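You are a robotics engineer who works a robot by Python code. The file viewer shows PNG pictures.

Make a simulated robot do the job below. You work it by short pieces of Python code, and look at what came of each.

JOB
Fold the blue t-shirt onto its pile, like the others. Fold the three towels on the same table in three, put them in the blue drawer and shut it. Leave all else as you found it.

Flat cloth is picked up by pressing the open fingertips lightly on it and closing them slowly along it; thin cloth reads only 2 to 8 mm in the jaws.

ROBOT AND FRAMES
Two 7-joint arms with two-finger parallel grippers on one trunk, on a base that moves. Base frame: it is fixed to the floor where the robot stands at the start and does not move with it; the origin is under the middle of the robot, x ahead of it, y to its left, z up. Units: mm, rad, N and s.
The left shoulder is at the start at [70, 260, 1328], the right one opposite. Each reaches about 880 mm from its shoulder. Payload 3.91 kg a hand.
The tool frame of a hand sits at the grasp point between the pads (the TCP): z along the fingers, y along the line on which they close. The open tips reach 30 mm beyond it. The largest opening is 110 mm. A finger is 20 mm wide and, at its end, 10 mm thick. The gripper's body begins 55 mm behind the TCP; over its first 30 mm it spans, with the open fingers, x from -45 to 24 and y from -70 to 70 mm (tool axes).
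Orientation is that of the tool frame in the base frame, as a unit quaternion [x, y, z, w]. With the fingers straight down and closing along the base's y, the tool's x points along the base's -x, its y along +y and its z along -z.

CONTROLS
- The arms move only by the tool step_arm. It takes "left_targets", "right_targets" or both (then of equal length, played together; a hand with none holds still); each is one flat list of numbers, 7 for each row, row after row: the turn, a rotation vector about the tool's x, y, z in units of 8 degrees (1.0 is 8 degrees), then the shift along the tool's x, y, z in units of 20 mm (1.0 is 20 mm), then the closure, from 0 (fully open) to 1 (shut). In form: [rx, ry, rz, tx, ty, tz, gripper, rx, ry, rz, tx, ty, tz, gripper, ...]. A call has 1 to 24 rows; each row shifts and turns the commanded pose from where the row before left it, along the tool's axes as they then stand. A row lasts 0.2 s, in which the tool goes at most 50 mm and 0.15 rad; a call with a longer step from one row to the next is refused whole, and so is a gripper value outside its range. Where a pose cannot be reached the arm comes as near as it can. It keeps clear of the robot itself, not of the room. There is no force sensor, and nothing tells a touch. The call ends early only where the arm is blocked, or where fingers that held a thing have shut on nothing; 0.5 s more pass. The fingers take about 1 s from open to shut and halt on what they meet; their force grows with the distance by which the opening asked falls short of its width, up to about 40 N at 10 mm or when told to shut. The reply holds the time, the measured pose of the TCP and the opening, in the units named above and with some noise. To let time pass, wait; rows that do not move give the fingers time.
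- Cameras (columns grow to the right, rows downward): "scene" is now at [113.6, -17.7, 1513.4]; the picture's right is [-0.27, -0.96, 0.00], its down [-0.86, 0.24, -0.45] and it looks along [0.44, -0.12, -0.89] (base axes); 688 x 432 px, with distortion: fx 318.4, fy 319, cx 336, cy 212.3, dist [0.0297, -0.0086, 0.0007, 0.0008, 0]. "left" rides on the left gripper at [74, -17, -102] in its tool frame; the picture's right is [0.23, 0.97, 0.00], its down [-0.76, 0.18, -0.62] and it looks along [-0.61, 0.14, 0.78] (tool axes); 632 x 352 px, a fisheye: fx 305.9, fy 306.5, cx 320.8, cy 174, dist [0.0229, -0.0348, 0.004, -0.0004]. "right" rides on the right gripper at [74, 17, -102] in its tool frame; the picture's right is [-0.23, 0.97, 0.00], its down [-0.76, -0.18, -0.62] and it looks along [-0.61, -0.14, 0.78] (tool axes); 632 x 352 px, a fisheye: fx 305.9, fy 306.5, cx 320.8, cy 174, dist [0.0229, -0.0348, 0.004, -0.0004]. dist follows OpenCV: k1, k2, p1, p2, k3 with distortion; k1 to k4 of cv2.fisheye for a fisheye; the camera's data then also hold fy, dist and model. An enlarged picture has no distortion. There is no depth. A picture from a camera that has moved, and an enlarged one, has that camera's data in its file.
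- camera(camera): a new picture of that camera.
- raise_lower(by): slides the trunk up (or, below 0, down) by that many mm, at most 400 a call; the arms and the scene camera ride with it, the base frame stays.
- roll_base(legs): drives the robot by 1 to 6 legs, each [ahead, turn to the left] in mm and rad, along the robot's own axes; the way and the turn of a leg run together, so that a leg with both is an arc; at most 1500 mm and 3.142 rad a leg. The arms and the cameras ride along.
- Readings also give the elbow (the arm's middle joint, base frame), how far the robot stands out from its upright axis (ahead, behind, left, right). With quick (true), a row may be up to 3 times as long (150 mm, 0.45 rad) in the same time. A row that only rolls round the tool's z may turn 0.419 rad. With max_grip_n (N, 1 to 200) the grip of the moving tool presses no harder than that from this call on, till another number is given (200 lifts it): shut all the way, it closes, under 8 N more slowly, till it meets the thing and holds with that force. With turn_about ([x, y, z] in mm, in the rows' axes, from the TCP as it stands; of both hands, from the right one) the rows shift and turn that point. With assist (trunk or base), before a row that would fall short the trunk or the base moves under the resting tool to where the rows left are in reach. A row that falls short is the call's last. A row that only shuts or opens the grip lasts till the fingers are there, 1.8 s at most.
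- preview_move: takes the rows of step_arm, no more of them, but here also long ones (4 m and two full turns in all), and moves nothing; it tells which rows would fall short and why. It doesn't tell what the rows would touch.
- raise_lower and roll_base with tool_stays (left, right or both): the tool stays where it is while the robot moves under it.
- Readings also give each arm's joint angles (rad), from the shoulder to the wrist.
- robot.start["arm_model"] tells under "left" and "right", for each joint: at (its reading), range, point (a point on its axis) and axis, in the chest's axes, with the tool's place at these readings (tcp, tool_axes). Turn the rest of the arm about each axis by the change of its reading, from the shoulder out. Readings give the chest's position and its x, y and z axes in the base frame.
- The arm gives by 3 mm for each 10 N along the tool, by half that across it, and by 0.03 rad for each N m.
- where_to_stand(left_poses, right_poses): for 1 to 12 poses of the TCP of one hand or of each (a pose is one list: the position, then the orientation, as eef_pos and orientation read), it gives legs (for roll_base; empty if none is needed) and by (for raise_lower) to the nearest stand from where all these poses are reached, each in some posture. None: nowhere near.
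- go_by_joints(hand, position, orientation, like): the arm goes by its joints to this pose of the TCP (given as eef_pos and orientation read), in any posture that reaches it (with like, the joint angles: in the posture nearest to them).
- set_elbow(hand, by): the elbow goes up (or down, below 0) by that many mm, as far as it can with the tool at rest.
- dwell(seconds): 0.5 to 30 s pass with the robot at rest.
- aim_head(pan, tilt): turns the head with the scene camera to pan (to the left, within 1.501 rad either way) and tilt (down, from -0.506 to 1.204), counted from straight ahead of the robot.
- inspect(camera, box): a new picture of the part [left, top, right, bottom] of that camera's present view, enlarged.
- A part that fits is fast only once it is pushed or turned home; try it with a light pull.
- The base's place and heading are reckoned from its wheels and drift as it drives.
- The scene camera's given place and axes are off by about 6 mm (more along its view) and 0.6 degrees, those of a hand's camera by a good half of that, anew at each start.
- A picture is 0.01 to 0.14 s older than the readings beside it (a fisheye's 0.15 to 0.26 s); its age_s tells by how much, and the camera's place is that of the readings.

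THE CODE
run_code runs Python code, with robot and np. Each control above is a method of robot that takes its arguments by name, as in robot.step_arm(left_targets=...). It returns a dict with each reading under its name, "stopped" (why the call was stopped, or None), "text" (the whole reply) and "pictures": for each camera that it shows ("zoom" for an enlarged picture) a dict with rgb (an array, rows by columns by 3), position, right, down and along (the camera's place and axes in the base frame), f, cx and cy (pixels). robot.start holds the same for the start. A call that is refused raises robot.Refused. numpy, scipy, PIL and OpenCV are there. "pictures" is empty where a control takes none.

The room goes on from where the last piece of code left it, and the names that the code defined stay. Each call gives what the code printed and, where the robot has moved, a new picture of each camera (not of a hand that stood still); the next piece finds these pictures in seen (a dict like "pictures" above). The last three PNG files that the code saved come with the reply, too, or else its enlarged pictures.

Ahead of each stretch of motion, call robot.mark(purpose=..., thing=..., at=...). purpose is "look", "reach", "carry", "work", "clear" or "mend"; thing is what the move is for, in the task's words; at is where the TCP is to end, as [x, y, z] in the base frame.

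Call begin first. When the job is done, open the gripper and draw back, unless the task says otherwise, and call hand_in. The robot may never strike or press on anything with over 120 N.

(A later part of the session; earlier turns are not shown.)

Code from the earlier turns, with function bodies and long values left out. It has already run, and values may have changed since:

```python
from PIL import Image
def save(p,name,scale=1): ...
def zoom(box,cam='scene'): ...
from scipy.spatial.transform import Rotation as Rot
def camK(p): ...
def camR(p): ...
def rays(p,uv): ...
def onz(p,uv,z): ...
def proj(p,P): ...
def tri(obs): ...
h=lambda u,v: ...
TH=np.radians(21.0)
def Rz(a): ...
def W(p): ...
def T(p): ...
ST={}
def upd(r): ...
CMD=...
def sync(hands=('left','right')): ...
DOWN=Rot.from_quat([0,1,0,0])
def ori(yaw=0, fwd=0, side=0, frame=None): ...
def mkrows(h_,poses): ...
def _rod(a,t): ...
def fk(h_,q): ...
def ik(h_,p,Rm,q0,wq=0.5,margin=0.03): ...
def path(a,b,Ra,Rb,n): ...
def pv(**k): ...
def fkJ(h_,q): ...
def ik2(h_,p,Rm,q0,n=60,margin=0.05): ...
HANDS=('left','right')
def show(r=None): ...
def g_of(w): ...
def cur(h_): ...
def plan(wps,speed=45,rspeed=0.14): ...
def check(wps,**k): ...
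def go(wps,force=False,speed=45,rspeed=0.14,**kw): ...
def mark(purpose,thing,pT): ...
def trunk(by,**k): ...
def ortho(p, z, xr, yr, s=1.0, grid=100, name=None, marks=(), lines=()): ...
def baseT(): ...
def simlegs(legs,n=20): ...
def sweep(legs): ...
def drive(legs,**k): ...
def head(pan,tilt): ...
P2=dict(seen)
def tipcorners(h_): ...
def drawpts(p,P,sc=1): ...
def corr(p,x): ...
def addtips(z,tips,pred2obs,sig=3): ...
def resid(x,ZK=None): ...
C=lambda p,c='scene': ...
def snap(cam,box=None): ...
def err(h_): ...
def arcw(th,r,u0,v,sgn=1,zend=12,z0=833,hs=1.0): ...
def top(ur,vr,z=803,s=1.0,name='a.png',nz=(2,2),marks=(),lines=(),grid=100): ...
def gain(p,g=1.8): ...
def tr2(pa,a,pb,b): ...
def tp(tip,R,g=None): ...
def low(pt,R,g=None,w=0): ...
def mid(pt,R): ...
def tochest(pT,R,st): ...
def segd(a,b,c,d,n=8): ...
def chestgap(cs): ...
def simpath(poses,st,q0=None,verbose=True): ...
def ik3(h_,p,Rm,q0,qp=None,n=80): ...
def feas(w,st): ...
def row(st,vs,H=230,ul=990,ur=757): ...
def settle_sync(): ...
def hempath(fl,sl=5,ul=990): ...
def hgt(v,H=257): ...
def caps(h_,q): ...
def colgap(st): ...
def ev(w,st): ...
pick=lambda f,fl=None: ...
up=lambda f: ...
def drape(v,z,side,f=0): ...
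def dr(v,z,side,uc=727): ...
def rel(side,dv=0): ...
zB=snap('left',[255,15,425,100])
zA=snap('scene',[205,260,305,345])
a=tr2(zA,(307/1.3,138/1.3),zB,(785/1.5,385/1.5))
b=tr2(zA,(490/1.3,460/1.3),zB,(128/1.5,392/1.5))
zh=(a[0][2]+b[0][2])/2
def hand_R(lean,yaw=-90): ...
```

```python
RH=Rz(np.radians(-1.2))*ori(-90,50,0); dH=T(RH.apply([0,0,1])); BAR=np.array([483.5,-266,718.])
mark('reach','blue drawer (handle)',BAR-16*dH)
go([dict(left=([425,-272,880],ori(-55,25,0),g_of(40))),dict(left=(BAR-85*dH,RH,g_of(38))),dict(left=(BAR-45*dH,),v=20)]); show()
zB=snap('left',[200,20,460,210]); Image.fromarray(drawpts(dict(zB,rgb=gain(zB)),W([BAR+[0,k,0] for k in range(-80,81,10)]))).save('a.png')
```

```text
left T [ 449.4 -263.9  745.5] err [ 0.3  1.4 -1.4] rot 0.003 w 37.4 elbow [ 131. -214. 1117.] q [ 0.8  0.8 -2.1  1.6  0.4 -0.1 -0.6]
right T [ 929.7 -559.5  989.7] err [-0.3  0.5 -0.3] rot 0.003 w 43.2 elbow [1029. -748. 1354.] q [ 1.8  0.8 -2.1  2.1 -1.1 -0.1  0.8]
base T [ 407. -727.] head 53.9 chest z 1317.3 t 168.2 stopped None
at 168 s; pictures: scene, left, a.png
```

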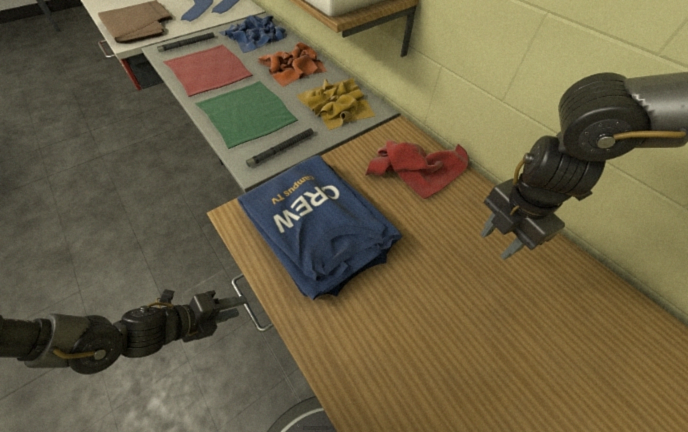

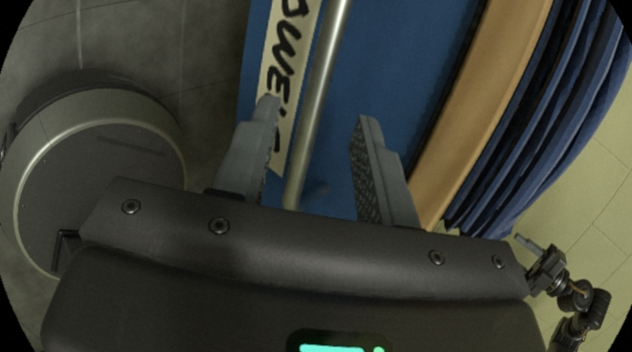

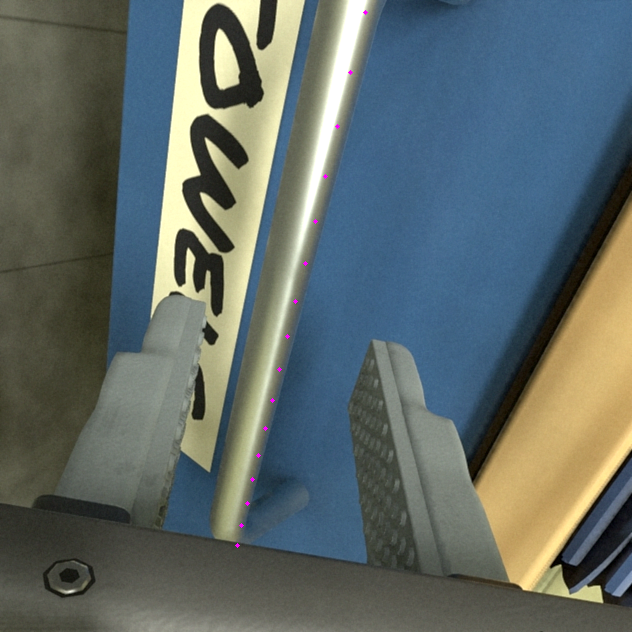

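```python
BAR=np.array([484,-265,713.8]); sync(['left']); DOUT=np.array([-1,0.02,0])
go([dict(left=(BAR-15*dH,RH),v=15),dict(left=(None,None,1))]); show()
mark('work','blue drawer (pull open)',BAR-15*dH+300*DOUT)
go([dict(left=(BAR-15*dH+20*DOUT,),v=7),dict(left=(BAR-15*dH+180*DOUT,),v=22)]); show()
```

```text
left T [ 472.9 -265.6  724. ] err [ 0.4 -0.9  0.6] rot 0.004 w 11.6 elbow [ 154. -220. 1097.] q [ 0.8  0.8 -2.1  1.5  0.4 -0.1 -0.6]
right T [ 929.9 -559.5  989.6] err [-0.1  0.5 -0.4] rot 0.003 w 43.2 elbow [1029. -748. 1354.] q [ 1.8  0.8 -2.1  2.1 -1.1 -0.1  0.8]
base T [ 407. -727.] head 53.9 chest z 1317.3 t 169.9 stopped None
left T [ 298.9 -262.5  723.9] err [ 6.4 -1.4  0.5] rot 0.012 w 11.6 elbow [  49. -249. 1129.] q [ 0.6  1.  -2.1  1.5  0.6  0.2 -0.7]
right T [ 930.7 -559.7  989.1] err [ 0.7  0.3 -0.9] rot 0.003 w 43.2 elbow [1029. -748. 1354.] q [ 1.8  0.8 -2.1  2.1 -1.1 -0.1  0.8]
base T [ 407. -727.] head 53.9 chest z 1317.2 t 172.6 stopped None
at 173 s; pictures: scene, left
```

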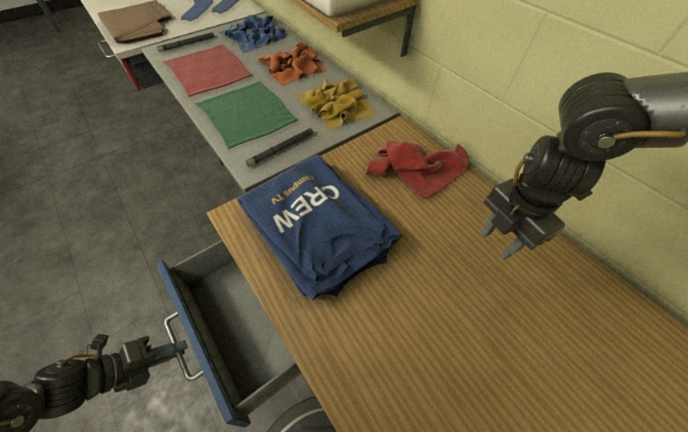

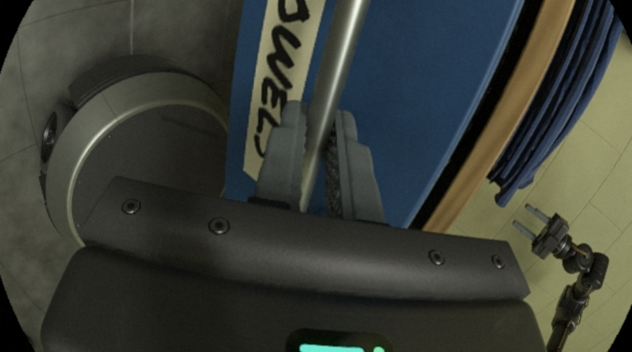

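```python
d=180
while d<350:
    d+=30 if d>=260 else 80
    go([dict(left=(BAR-15*dH+d*DOUT,),v=16)]); e=err('left'); print(d,e,ST['left_width'])
    if e[0]>11: break
show()
```

```text
260 [ 6.7 -1.7  0.5] 11.6
290 [ 6.3 -1.7  0.6] 11.6
320 [ 6.3 -1.8  0.6] 11.6
350 [ 5.9 -1.9  0.6] 11.6
left T [ 128.4 -259.7  724. ] err [ 5.9 -1.9  0.6] rot 0.015 w 11.6 elbow [  -8. -297. 1132.] q [ 0.2  1.1 -2.   1.1  0.8  0.6 -0.5]
right T [ 931.  -559.9  989.1] err [ 1.   0.1 -0.9] rot 0.003 w 43.2 elbow [1029. -748. 1354.] q [ 1.8  0.8 -2.1  2.1 -1.1 -0.1  0.8]
base T [ 407. -727.] head 53.9 chest z 1317.2 t 176.9 stopped None
at 177 s; pictures: scene, left
```

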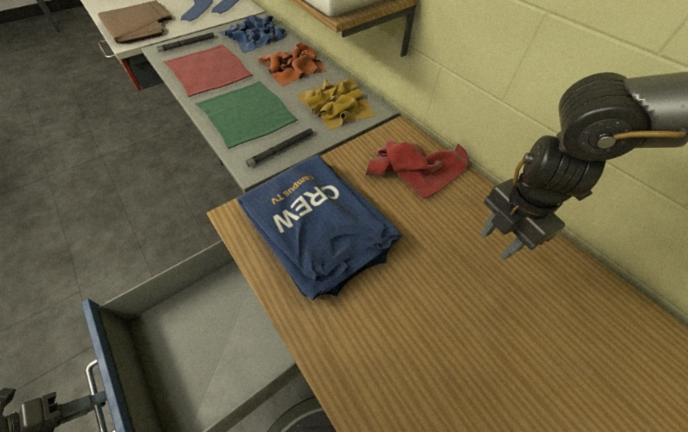

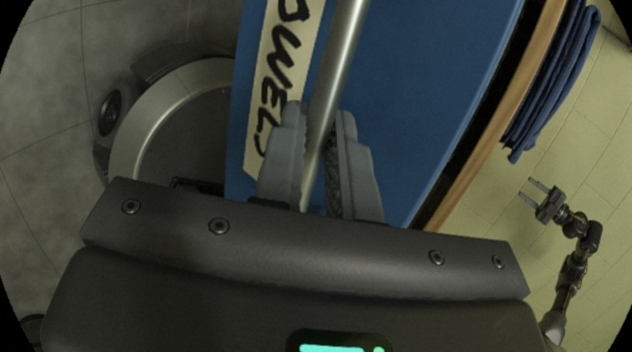

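```python
DOPEN=344
mark('clear','blue drawer',[330,-330,960])
p0=BAR-15*dH+DOPEN*DOUT
go([dict(left=(p0,None,g_of(38)),n=2),dict(left=(p0-50*dH,),v=25),dict(left=([130,-250,880],ori(-80,30,0)))])
mark('reach','red towel (free corner)',[1034,-318,834])
RA=ori(180,8,3)
wp=[dict(left=([430,-300,990],ori(-45,0,0),g_of(44)),right=tp([1030,-330,880],RA,g_of(46))),dict(right=tp([1034,-318,835],RA),v=25)]
print(check(wp)); go(wp); show()
zr=snap('right',[190,10,450,210]);_=ortho(zr,803,(990,1100),(-380,-260),s=5,grid=10,name='b.png')
print(T(tipcorners('right')))
```

```text
(10, 'every row is in reach')
left T [ 430.2 -300.   989.5] err [ 0.2  0.  -0.5] rot 0.006 w 43.9 elbow [ 282. -141. 1340.] q [ 1.7  0.6 -2.   2.4 -1.2 -0.2  1.6]
right T [1031.1 -318.6  864.7] err [1.3 1.  0. ] rot 0.004 w 46.2 elbow [ 869. -526. 1212.] q [ 1.3  0.  -2.3  0.4 -0.9  0.4  0. ]
base T [ 407. -727.] head 53.9 chest z 1317.5 t 182.4 stopped None
[[1025.4 -293.8  834.9]
 [1045.2 -293.9  837.7]
 [1045.1 -283.9  838.3]
 [1025.3 -283.8  835.5]
 [1025.5 -339.9  832.4]
 [1045.3 -340.   835.2]
 [1045.3 -350.   834.6]
 [1025.5 -349.9  831.8]]
at 182 s; pictures: scene, right, left, b.png
```

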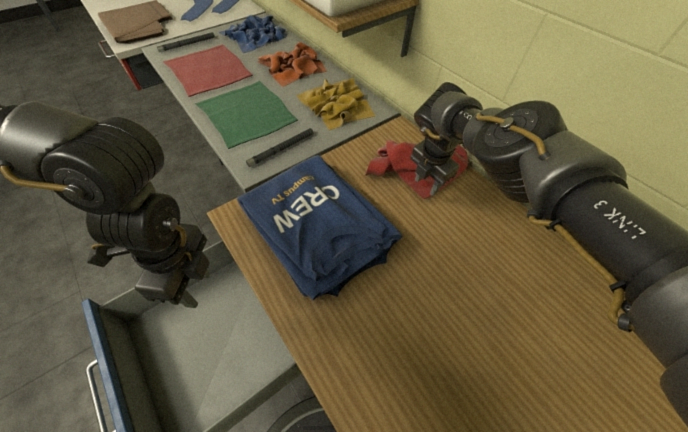

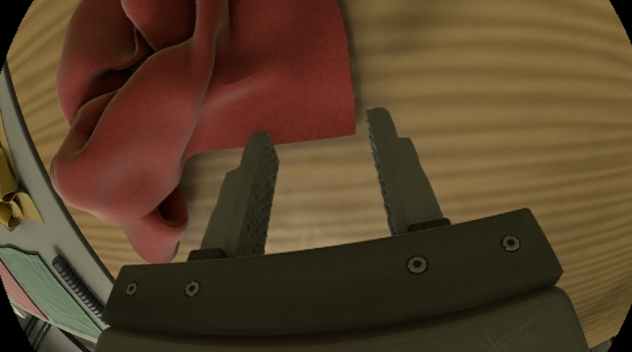

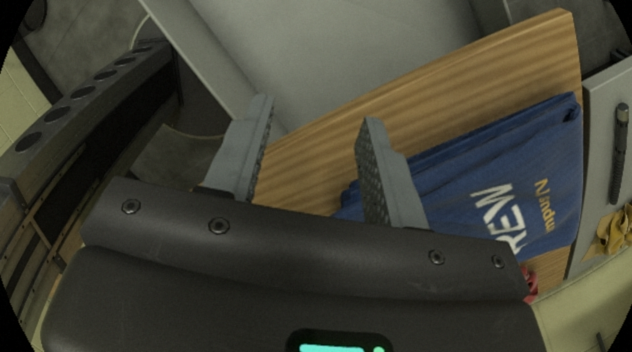

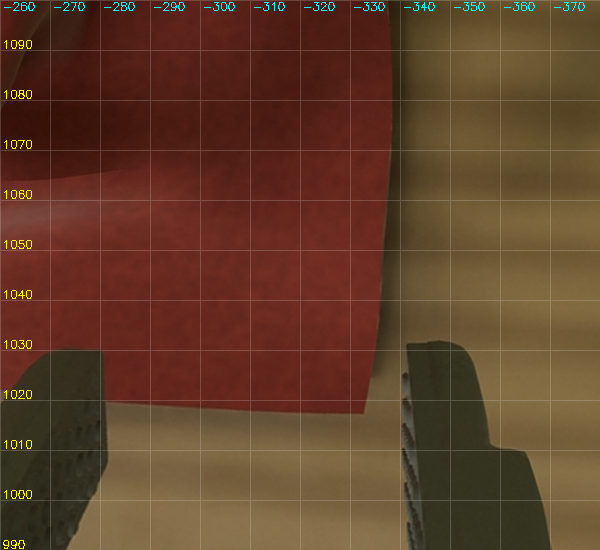

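```python
def tipof(h_): return T(CMD[h_]['p']+CMD[h_]['R'].apply([0,0,30]))
def tipz(R,w,ztab=800.0):
    """height of the tips' centre at which the lowest fingertip corner is at ztab"""
    c=np.array([R.apply([x,s*(w/2+y),0]) for s in(-1,1) for x in(-10,10) for y in(0,8)]); return ztab-c[:,2].min()
def scoop(spec,ztab=799.6,rise=1.2,hold=1.0):
    """spec: hand -> (xy of tips' centre, R, opening, inward direction xy)"""
    w1={};w2={};w3={};w4={}
    for h_,(xy,R,w,din) in spec.items():
        z=tipz(R,w,ztab); d=np.r_[np.array(din,float)/np.linalg.norm(din),0]; p=np.r_[xy,z]
        w1[h_]=tp(p,R,g_of(w)); w2[h_]=tp(p+hold*d*(w-15)/2+[0,0,rise*.7],R,g_of(15)); w3[h_]=tp(p+hold*d*(w-5)/2+[0,0,rise],R,1); w4[h_]=(None,)
    go([dict(**w1,v=12),dict(**w2,n=6),w3,dict(**w4,n=1)])
mark('work','red towel (pinch corner)',[1034,-298,834])
scoop(dict(right=([1032,-320],RA,46,(0,1)))); show()
save(gain(snap('right',[190,20,450,210]),1.6),'b.png')
```

```text
Traceback (most recent call last):
  File "code83", line 14, in <module>
    scoop(dict(right=([1032,-320],RA,46,(0,1)))); show()
    ~~~~~^^^^^^^^^^^^^^^^^^^^^^^^^^^^^^^^^^^^^^^
  File "code83", line 12, in scoop
    go([dict(**w1,v=12),dict(**w2,n=6),w3,dict(**w4,n=1)])
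    ~~^^^^^^^^^^^^^^^^^^^^^^^^^^^^^^^^^^^^^^^^^^^^^^^^^^^^
  File "code12", line 33, in go
    if 'short' in t: raise RuntimeError('NOT MOVED: '+t)
                     ^^^^^^^^^^^^^^^^^^^^^^^^^^^^^^^^^^^
RuntimeError: NOT MOVED: right hand would fall short: row 5, 7, 10 (row 5: joint 3 at its end (1 is at the shoulder); short by 4.0 mm and 0.0 rad; another posture of the arm reaches the last pose
at 182 s; pictures: scene
```

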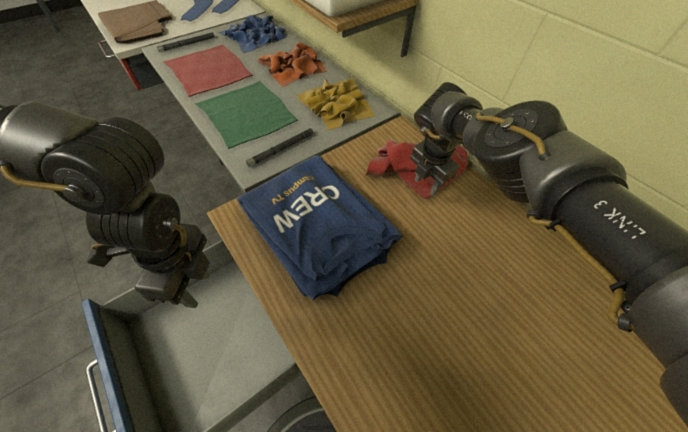

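```python
RA=ori(180,18,4)
scoop(dict(right=([1035,-320],RA,46,(0,1)))); show()
save(gain(snap('right',[190,20,450,210]),1.6),'b.png')
```

```text
left T [ 430.  -300.1  989.6] err [ 0.  -0.1 -0.4] rot 0.006 w 43.9 elbow [ 282. -141. 1340.] q [ 1.7  0.6 -2.   2.4 -1.2 -0.2  1.6]
right T [1026.4 -301.1  835. ] err [0.6 0.4 0.5] rot 0.005 w 6.1 elbow [ 824. -516. 1171.] q [ 1.2 -0.1 -2.5  0.2 -0.8  0.4  0.1]
base T [ 407. -727.] head 53.9 chest z 1317.6 t 184.9 stopped None
at 185 s; pictures: scene, right, b.png
```

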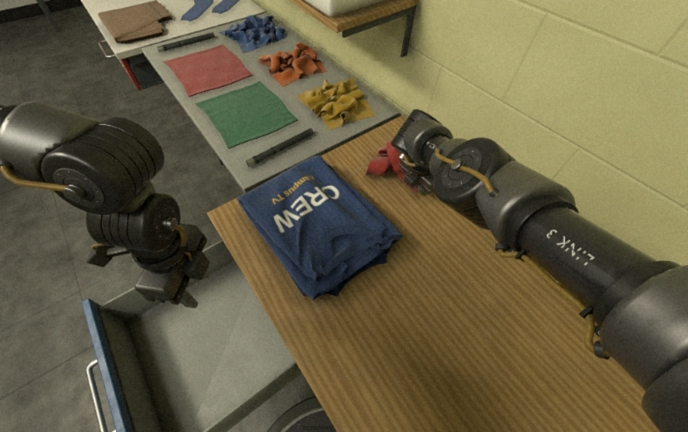

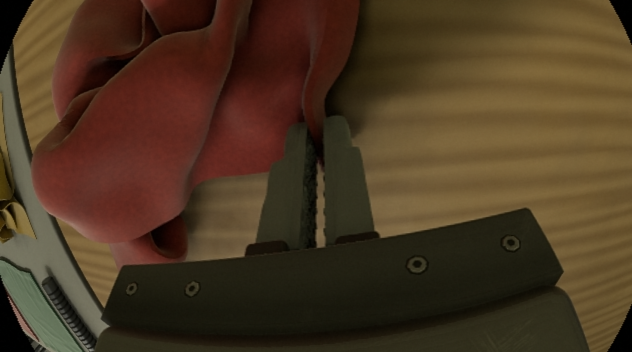

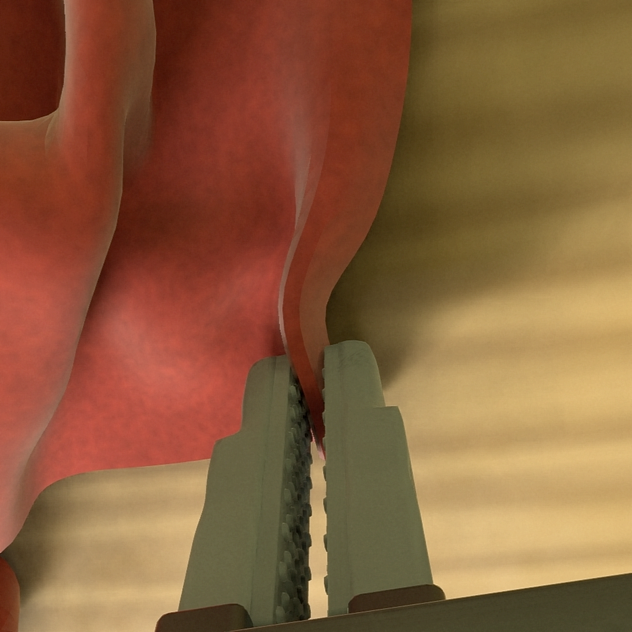

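```python
mark('carry','red towel (to the free middle of the table)',[850,-1000,900])
go([dict(right=tp([1030,-305,840],ori(185,16,2)),n=2),dict(right=tp([1000,-420,950],ori(250,10,0)),v=30)])
legs=[(-78,-np.radians(53.5))]; sweep(legs)
drive(legs); show()
save(gain(snap('scene',[260,110,580,310]),1.3),'a.png',1.4)
```

```text
left_elbow u 308.0 737.0 v -312.0 -138.0
right_elbow u 762.0 985.0 v -1165.0 -658.0
left_eef_pos u 448.0 697.0 v -526.0 -304.0
right_eef_pos u 938.0 1045.0 v -1051.0 -450.0
end [ 340.3 -761.3] 0.385583823598606
left T [ 697.2 -524.8  989.9] err [0. 0. 0.] rot 0.000 w 43.9 elbow [ 738. -311. 1340.] q [ 1.7  0.6 -2.   2.4 -1.2 -0.2  1.6]
right T [  939.8 -1049.1   979.5] err [0. 0. 0.] rot 0.000 w 5.4 elbow [  765. -1165.  1342.] q [ 1.7  0.5 -2.1  1.5 -1.2 -0.  -0.8]
base T [ 341. -761.] head 0.6 chest z 1316.6 t 191.2 stopped None
at 191 s; pictures: scene, right, left, a.png
```

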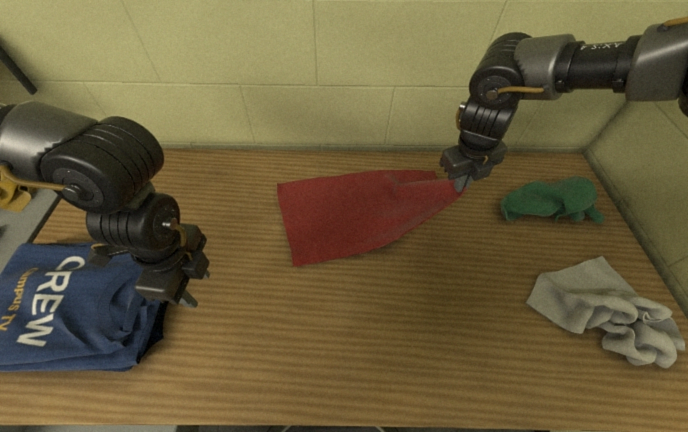

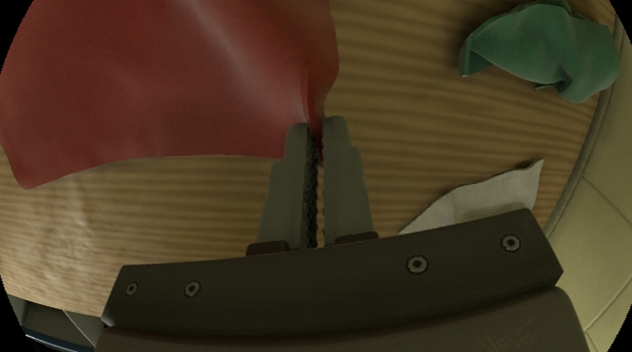

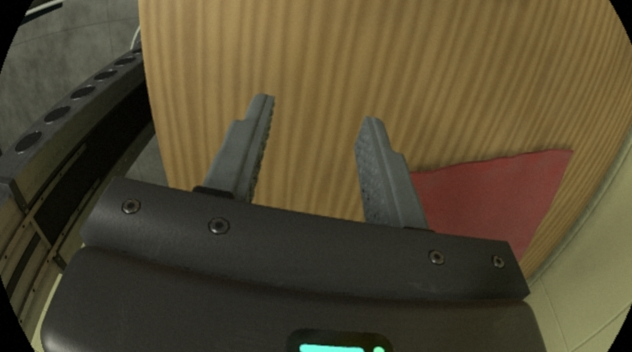

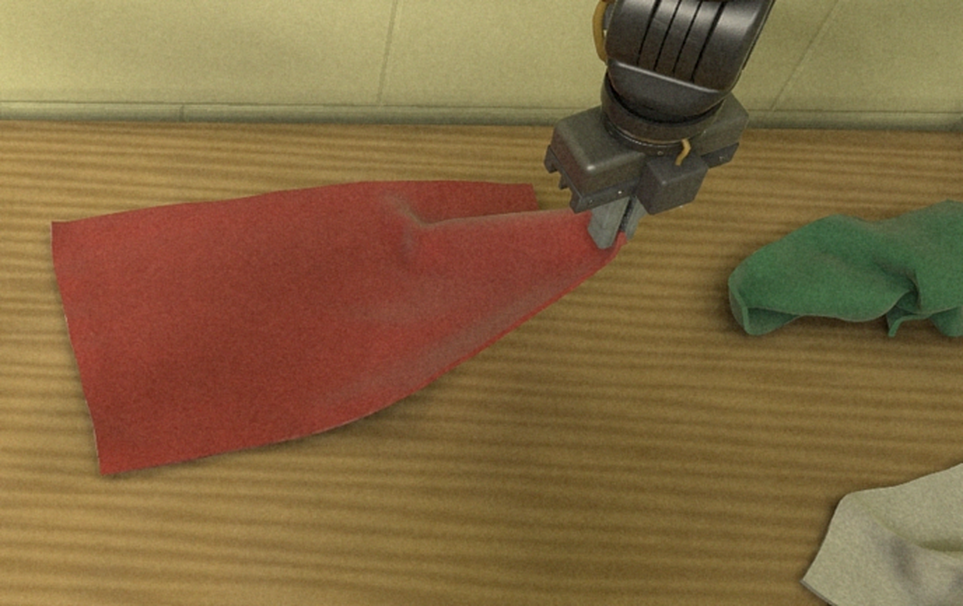

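```python
ps,_=top((600,1250),(-1200,-500),s=1.3,grid=50)
```

```text
at 191 s; pictures: a.png
```

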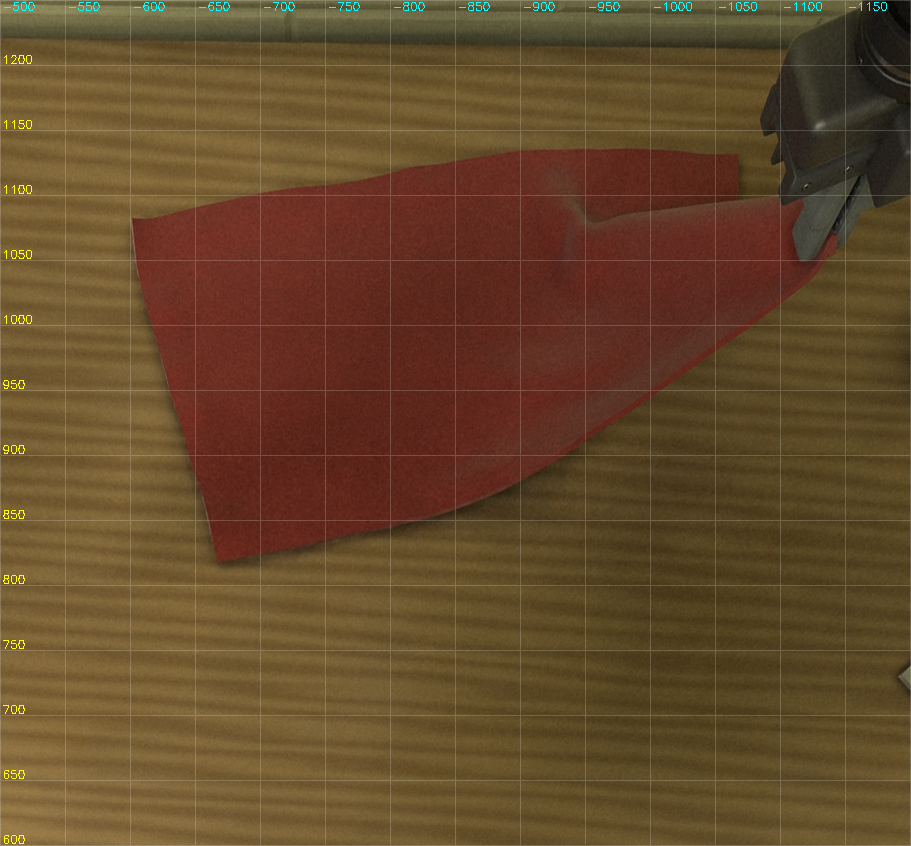

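```python
def edgeR(h_,din,lean=0,tilt=3,flip=False,near=None):
    """fingers close along din (xy, pointing into the cloth); outer finger lower by tilt; lean = about the closing axis, away from the robot"""
    d=np.r_[np.array(din,float)/np.linalg.norm(din),0]; ang=np.degrees(np.arctan2(d[1],d[0]))
    t=np.array([-d[1],d[0],0]); b,a=baseT(); 
    if t@np.array([np.cos(a),np.sin(a),0])<0: t=-t
    cands=[ang-90,ang+90]; ref=near if near is not None else cur(h_)[1]
    Rs=[Rz(TH)*Rot.from_rotvec(np.radians(lean)*np.cross([0,0,-1],t))*Rot.from_rotvec(np.radians(tilt)*np.cross([0,0,-1],d))*Rz(np.radians(c))*DOWN for c in cands]
    Rs.sort(key=lambda R:(R.inv()*ref).magnitude()); return Rs[1 if flip else 0]
def hover(h_,xy,R,w,z=835): return {h_:tp([*xy,z],R,g_of(w))}
din=np.array([.98,.2]); RD=edgeR('left',din); xy=np.array([820,-683])+18*din
mark('reach','red towel (near left corner)',[*xy,834])
go([dict(**hover('left',xy,RD,46,840),right=tp([925,-1075,880],ori(178,5,5)),v=35)]); show()
zl=snap('left',[190,10,450,210]);_=ortho(zl,803,(780,890),(-740,-620),s=5,grid=10,name='b.png',marks=[xy-23*din,xy+23*din])
```

```text
left T [ 836.3 -679.2  869.7] err [ 0.2  0.5 -0.3] rot 0.006 w 46.6 elbow [ 782. -480. 1245.] q [ 1.4  0.1 -2.   1.5 -1.1 -0.2  1.6]
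right T [  922.8 -1077.4   909.7] err [ 0.4  0.3 -0.1] rot 0.006 w 5.4 elbow [  734. -1225.  1284.] q [ 1.5  0.7 -2.   1.4 -1.   0.  -0.7]
base T [ 341. -761.] head 0.6 chest z 1316.6 t 193.7 stopped None
at 194 s; pictures: scene, right, left, b.png
```

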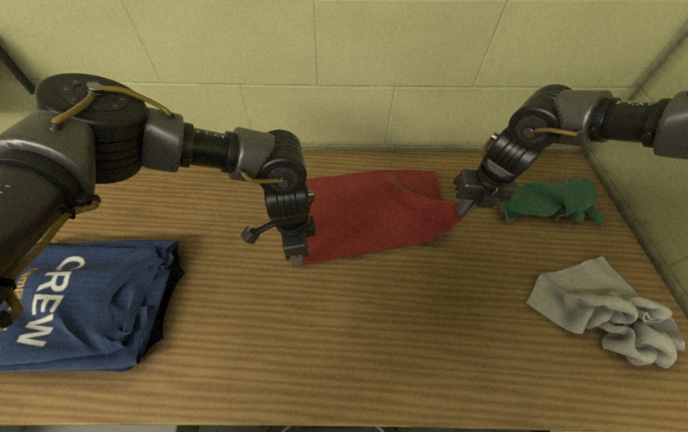

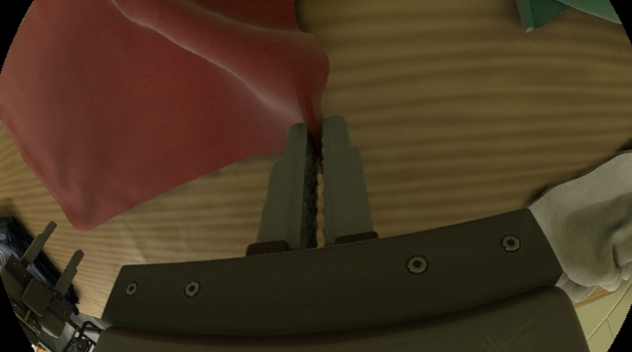

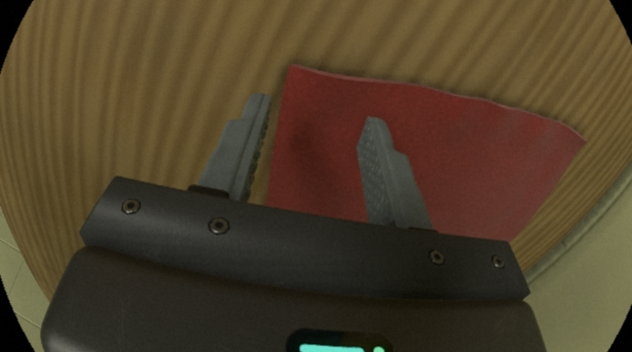

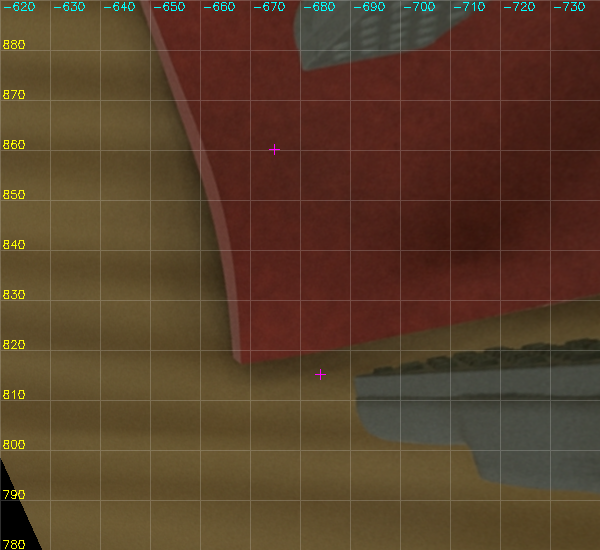

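```python
mark('work','red towel (spread it flat)',[730,-547,845])
scoop(dict(left=(xy,RD,46,din)))
go([dict(left=tp([845,-665,830],ori(-80,-4,0)),right=tp([895,-1078,840],ori(175,5,8)),n=2),
    dict(left=tp([728,-548,822],ori(-90,12,0)),right=tp([712,-965,822],ori(180,0,12)),v=28)]); show()
ps,_=top((600,1150),(-1100,-450),s=1.4,grid=50)
```

```text
left T [ 722.4 -548.   851.1] err [ 0.6  0.  -0.2] rot 0.002 w 5.8 elbow [ 744. -345. 1226.] q [ 1.4  0.5 -2.2  2.1 -1.  -0.7  1.5]
right T [ 712.2 -971.7  851.1] err [ 0.2 -0.4 -0.2] rot 0.003 w 5.4 elbow [  709. -1238.  1217.] q [ 1.3  0.7 -2.   2.1 -0.8 -0.4 -0.4]
base T [ 341. -761.] head 0.6 chest z 1316.1 t 198.8 stopped None
at 199 s; pictures: scene, right, left, a.png
```

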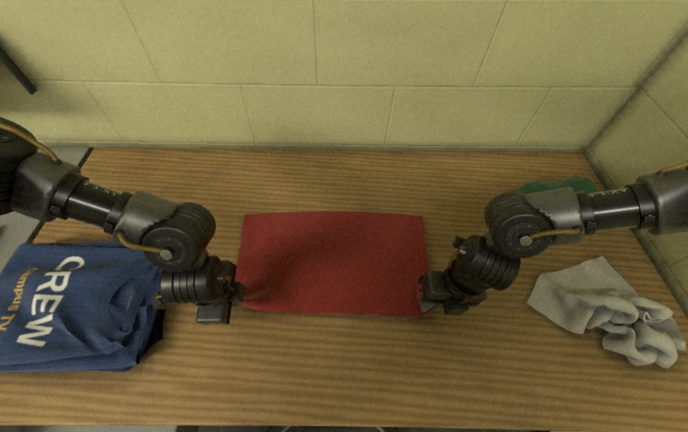

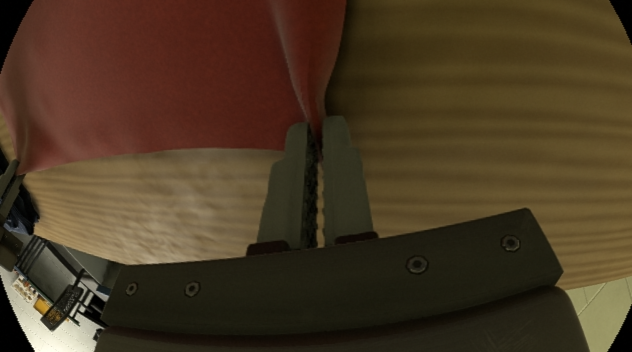

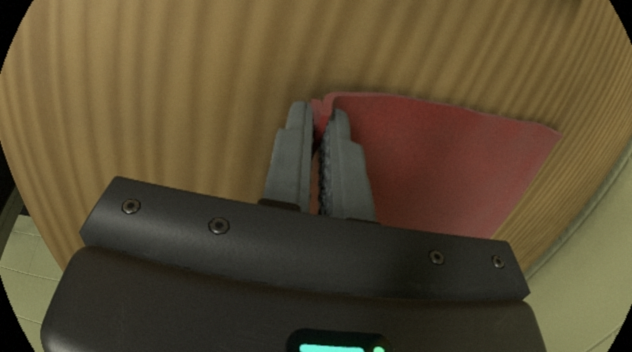

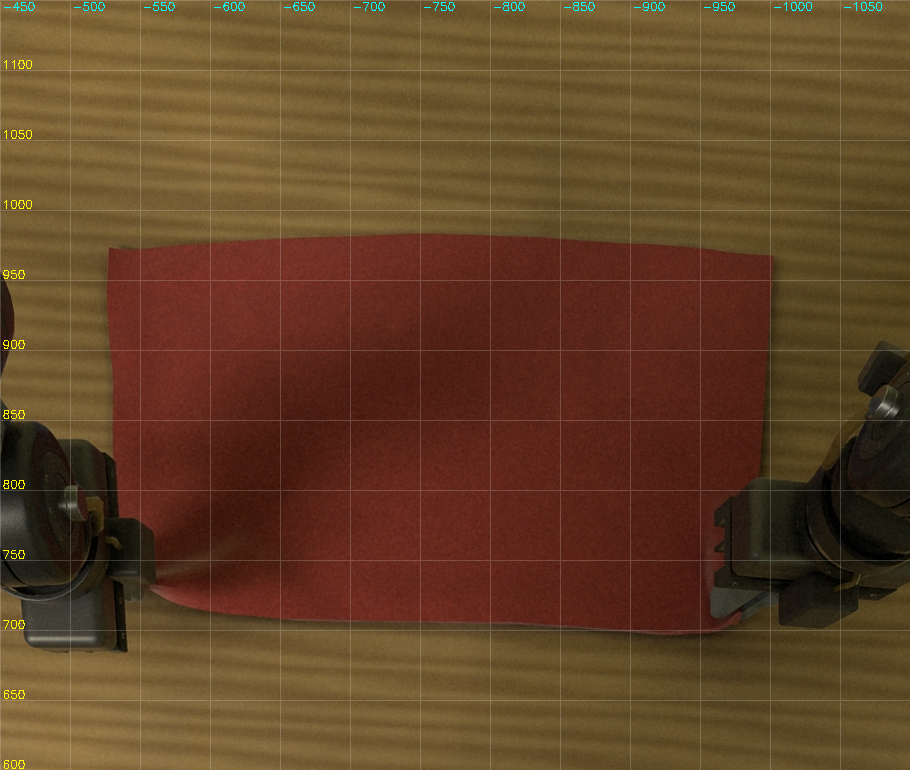

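```python
mark('reach','red towel (middle of both short edges)',[838,-975,834])
go([dict(left=tp([712,-548,818],None or cur('left')[1],g_of(36)),right=tp([712,-981,818],cur('right')[1],g_of(36)),n=2),
    dict(left=tp([705,-545,865],ori(-100,8,0),g_of(44)),right=tp([712,-990,865],ori(180,0,6),g_of(44)),n=2),
    dict(left=tp([838,-520,850],ori(-180,0,-3),g_of(44)),right=tp([836,-1005,850],ori(180,0,3),g_of(44)))]); show()
ps,_=top((600,1150),(-1100,-450),s=1.4,grid=50)
```

```text
left T [ 838.7 -518.8  879.9] err [ 0.7 -0.4 -0.1] rot 0.006 w 44.2 elbow [ 750. -335. 1283.] q [ 1.5  0.5 -2.2  1.7 -0.9 -0.1 -0.4]
right T [  836.4 -1006.6   879.2] err [ 0.4 -0.  -0.8] rot 0.002 w 44.2 elbow [  745. -1201.  1262.] q [ 1.4  0.6 -2.   1.7 -1.  -0.1 -0.5]
base T [ 341. -761.] head 0.6 chest z 1315.9 t 202.1 stopped None
at 202 s; pictures: scene, right, left, a.png
```

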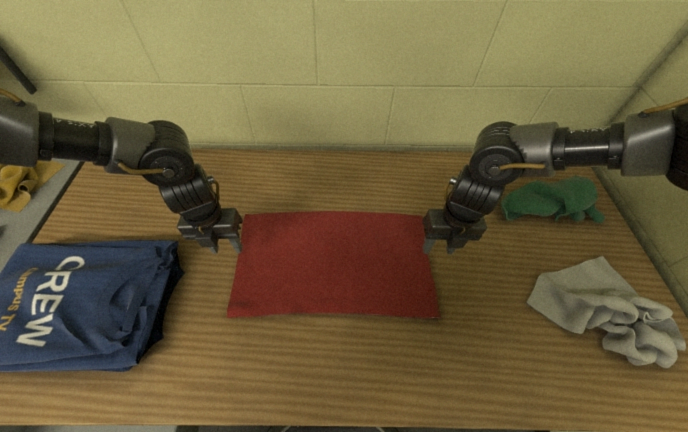

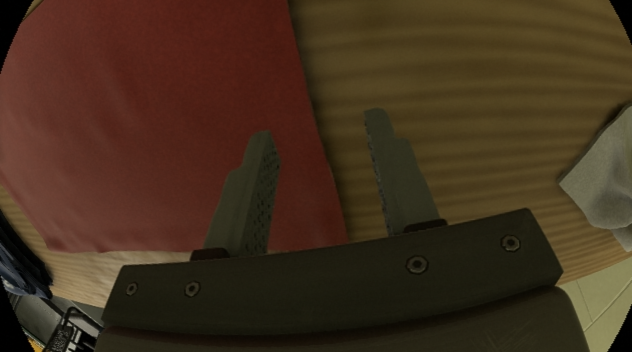

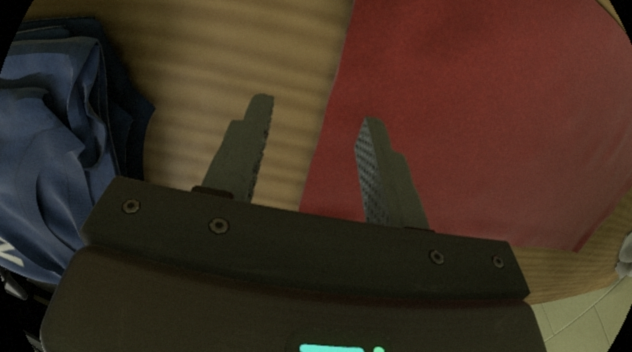

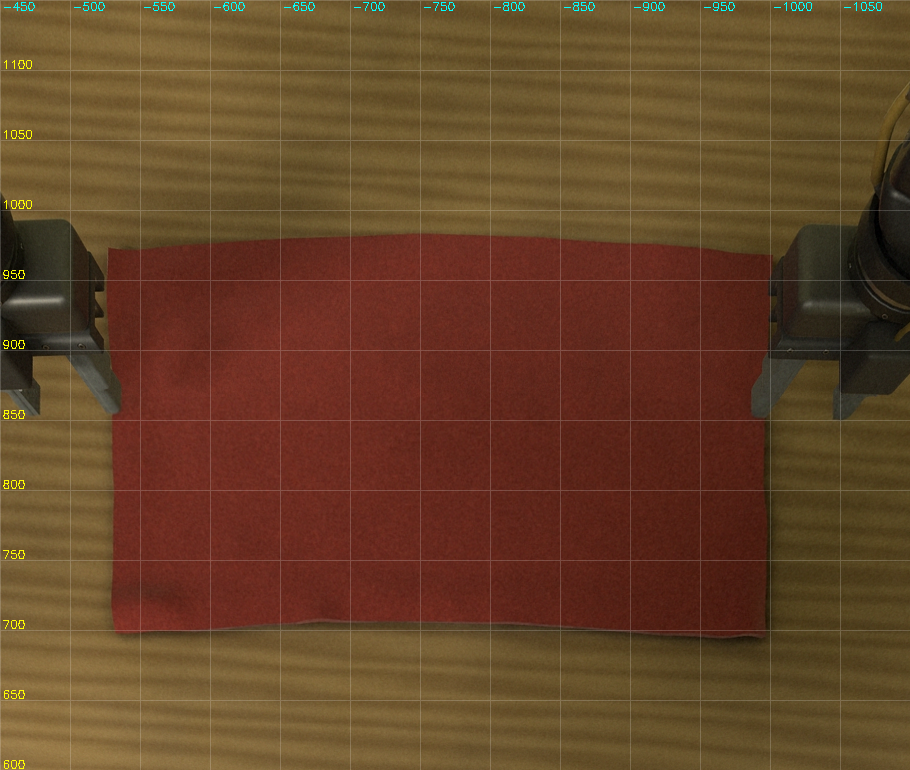

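```python
RRm=ori(180,0,3); RLm=ori(-180,0,-3)
mark('work','red towel (fold right third)',[836,-738,848])
scoop(dict(right=([833,-978],RRm,46,(0,1))))
wp=[dict(right=tp([834,-925,803+48],ori(180,0,3)),v=25),dict(right=tp([835,-855,803+106],ori(180,0,-4)),left=tp([838,-500,860],RLm),v=28),dict(right=tp([836,-790,803+76],ori(180,0,-12)),v=28),dict(right=tp([837,-740,803+18],ori(180,0,-20)),v=25)]
print(check(wp)); go(wp); show()
ps,_=top((600,1150),(-1100,-450),s=1.4,grid=50)
```

```text
(14, 'right hand would fall short: row 14 (row 14: joint 2, 5 at its end (1 is at the shoulder); short by 17.0 mm and 0.035 rad; the last pose is in reach with the trunk moved by -150.0 mm')
Traceback (most recent call last):
  File "code90", line 6, in <module>
    print(check(wp)); go(wp); show()
                      ~~^^^^
  File "code12", line 33, in go
    if 'short' in t: raise RuntimeError('NOT MOVED: '+t)
                     ^^^^^^^^^^^^^^^^^^^^^^^^^^^^^^^^^^^
RuntimeError: NOT MOVED: right hand would fall short: row 14 (row 14: joint 2, 5 at its end (1 is at the shoulder); short by 17.0 mm and 0.035 rad; the last pose is in reach with the trunk moved by -150.0 mm
at 205 s; pictures: scene, right
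```

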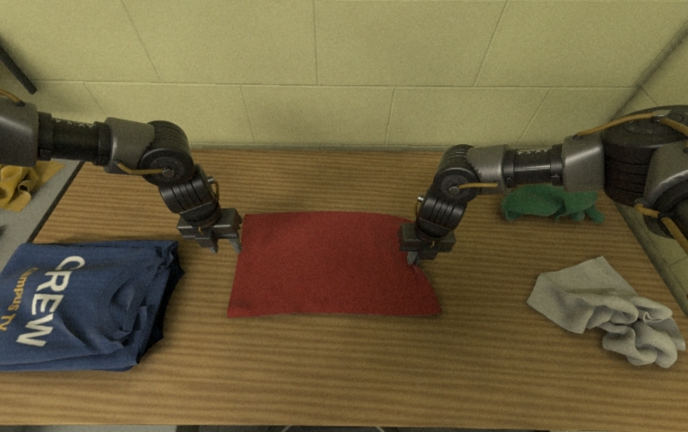

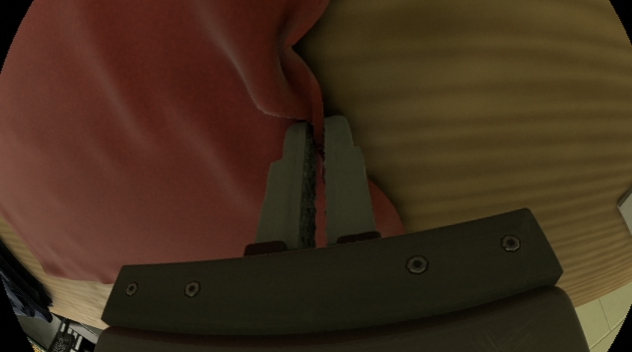

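```python
trunk(-100,tool_stays='both'); show()
wp=[dict(right=tp([834,-925,803+48],ori(180,0,3)),v=25),dict(right=tp([835,-855,803+106],ori(180,0,-4)),left=tp([838,-500,860],RLm),v=28),dict(right=tp([836,-790,803+76],ori(180,0,-10)),v=28),dict(right=tp([837,-740,803+18],ori(180,0,-16)),v=25)]
print(check(wp)); go(wp); show()
ps,_=top((600,1150),(-1100,-450),s=1.4,grid=50)
```

```text
left T [ 838.5 -518.   880.4] err [0. 0. 0.] rot 0.000 w 44.2 elbow [ 740. -318. 1254.] q [ 1.7  0.6 -2.1  1.9 -1.   0.  -0.3]
right T [ 833.7 -958.8  833.6] err [0. 0. 0.] rot 0.000 w 6.1 elbow [  761. -1174.  1194.] q [ 1.5  0.5 -2.   1.8 -1.1 -0.1 -0.3]
base T [ 341. -761.] head 0.6 chest z 1217.3 t 207.3 stopped None
(14, 'every row is in reach')
left T [ 837.9 -499.   889.4] err [-0.1 -0.6 -0.6] rot 0.006 w 44.2 elbow [ 732. -304. 1261.] q [ 1.8  0.6 -2.1  1.9 -1.1  0.  -0.4]
right T [ 836.2 -731.8  849.1] err [-0.8 -0.  -0.7] rot 0.008 w 3.1 elbow [ 756. -855. 1221.] q [ 1.6 -0.4 -2.2  1.2 -1.2  0.3 -0. ]
base T [ 341. -761.] head 0.6 chest z 1216.7 t 210.7 stopped None
at 211 s; pictures: scene, right, left, a.png
```

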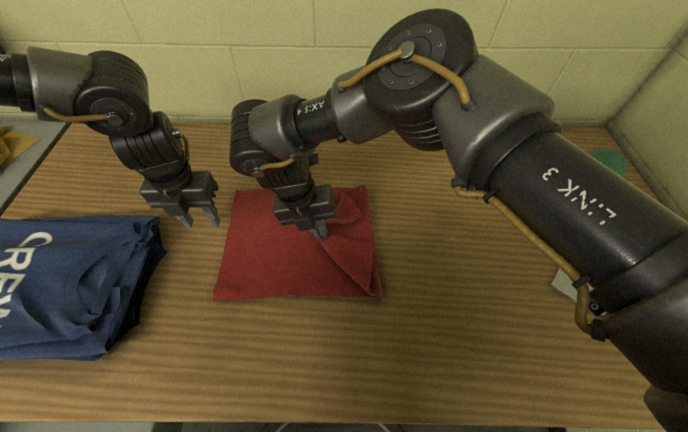

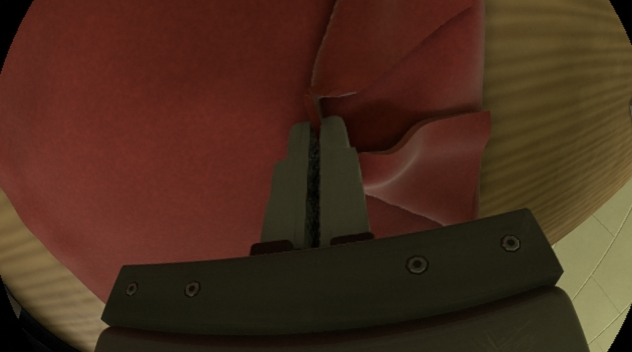

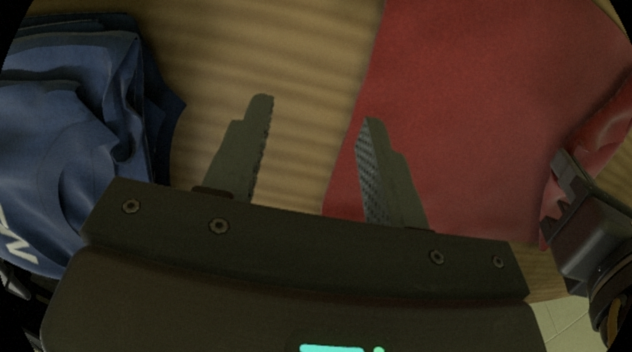

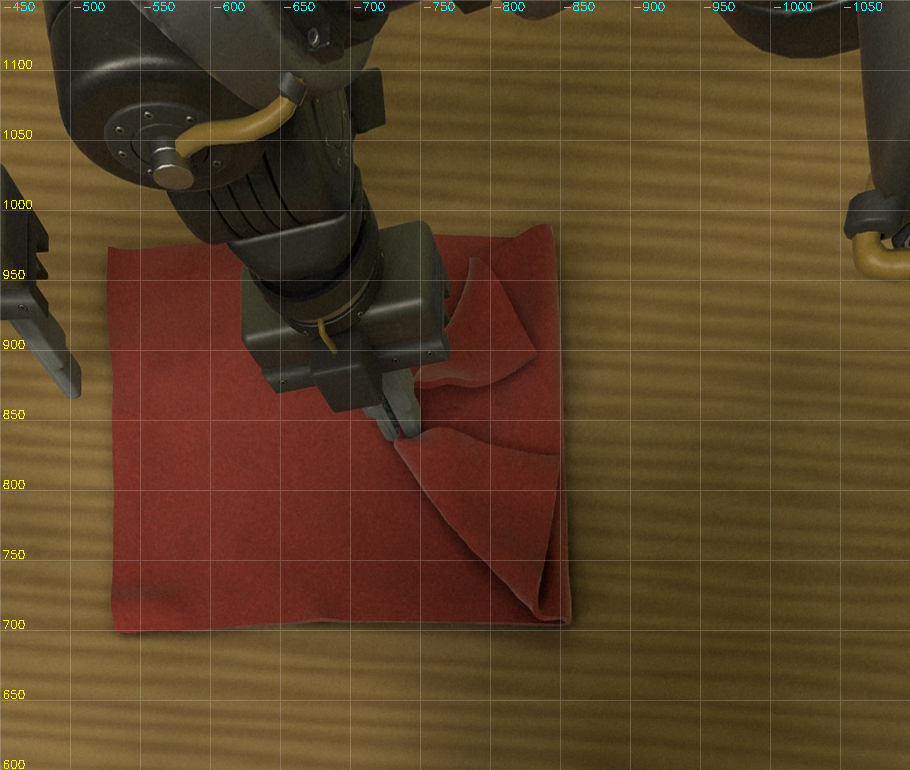

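```python
mark('mend','red towel (lay the flap back)',[833,-965,845])
wp=[dict(right=tp([836,-790,803+78],ori(180,0,-10)),v=28),dict(right=tp([835,-860,803+110],ori(180,0,0)),v=30),dict(right=tp([834,-930,803+60],ori(180,0,10)),v=28),dict(right=tp([833,-978,803+16],ori(180,0,18)),v=25),
    dict(right=tp([833,-996,803+16],ori(180,0,18),g_of(38)),n=2),dict(right=tp([815,-1010,890],ori(180,0,5),g_of(44)),left=tp([850,-520,890],RLm))]
go(wp); show()
ps,_=top((600,1150),(-1100,-450),s=1.4,grid=50)
```

```text
left T [ 850.1 -519.2  919.3] err [ 0.1 -0.8 -0.7] rot 0.006 w 44.2 elbow [ 738. -322. 1280.] q [ 1.8  0.6 -2.1  1.9 -1.1  0.1 -0.3]
right T [  815.2 -1014.    917.6] err [ 0.2 -1.4 -2.3] rot 0.006 w 43.9 elbow [  723. -1234.  1276.] q [ 1.8  0.7 -2.1  2.  -1.1  0.  -0.3]
base T [ 341. -761.] head 0.6 chest z 1216.8 t 214.6 stopped None
at 215 s; pictures: scene, right, left, a.png
```

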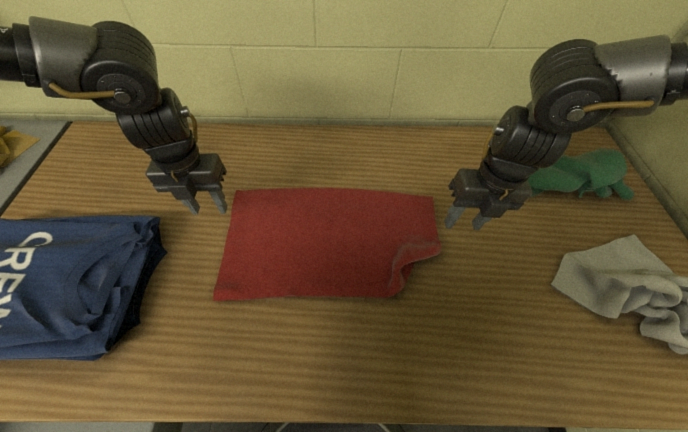

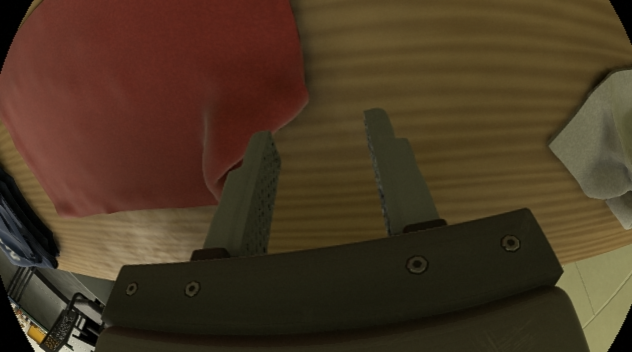

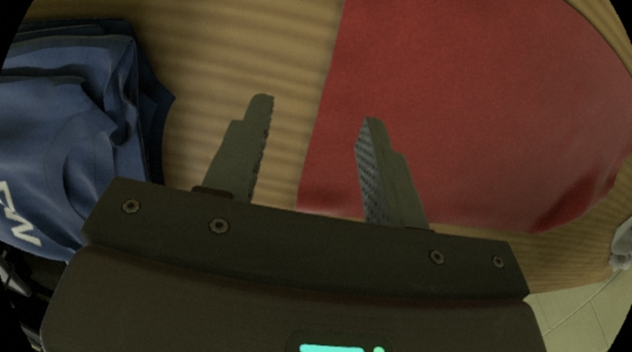

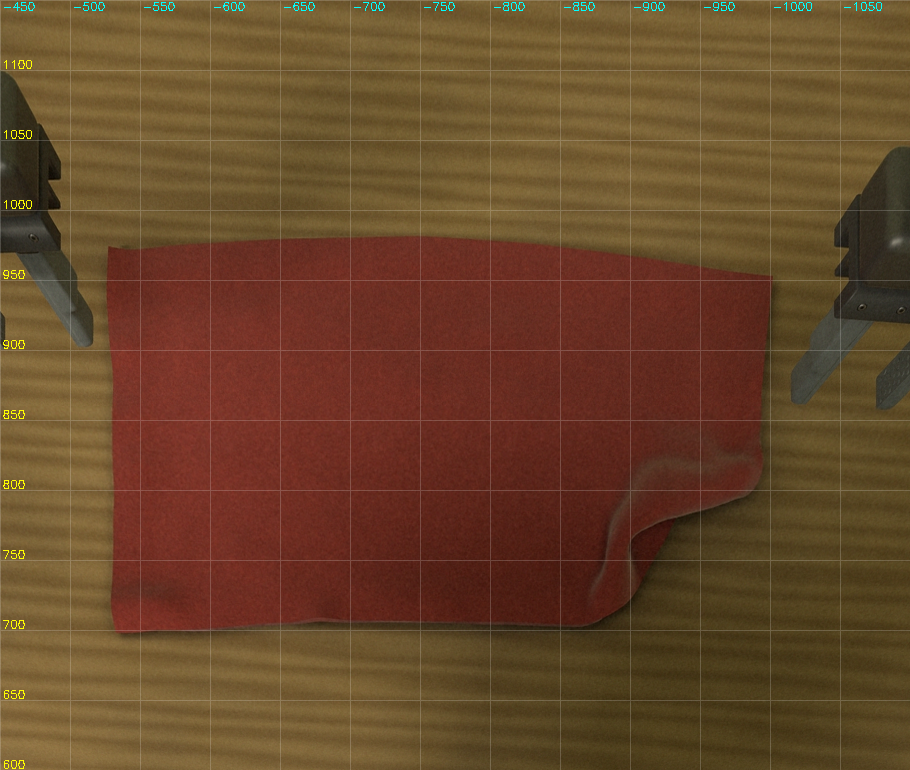

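```python
def premap(w,legs):
    """poses to take now so that, riding along these legs, the hands arrive at w"""
    p0,a0=baseT(); p1,a1=simlegs(legs)[-1]; out={k:v for k,v in w.items() if k not in HANDS}
    for h_ in HANDS:
        if h_ in w:
            p,R,g=(list(w[h_])+[None])[:3]; out[h_]=(Rz(a0-a1).apply(np.array(p)-np.r_[p1,0])+np.r_[p0,0],Rz(a0-a1)*R,g)
    return out
RLp,RRp=ori(-180,0,-3),ori(180,14,-3)
w=dict(left=tp([714,-549,880],RLp,g_of(46)),right=tp([958,-546,880],RRp,g_of(46)))
for hd in (15,22,28):
    st=(341,-761,hd,1217); print(hd,ev(dict(left=tp([714,-549,803],RLp),right=tp([958,-546,803],RRp)),st))
legs=[(0,np.radians(23))]
print(check([premap(w,legs)]))
```

```text
15  43/  5
22  43/ 22
28  43/ 42
(7, 'every row is in reach')
at 215 s; pictures: scene
```

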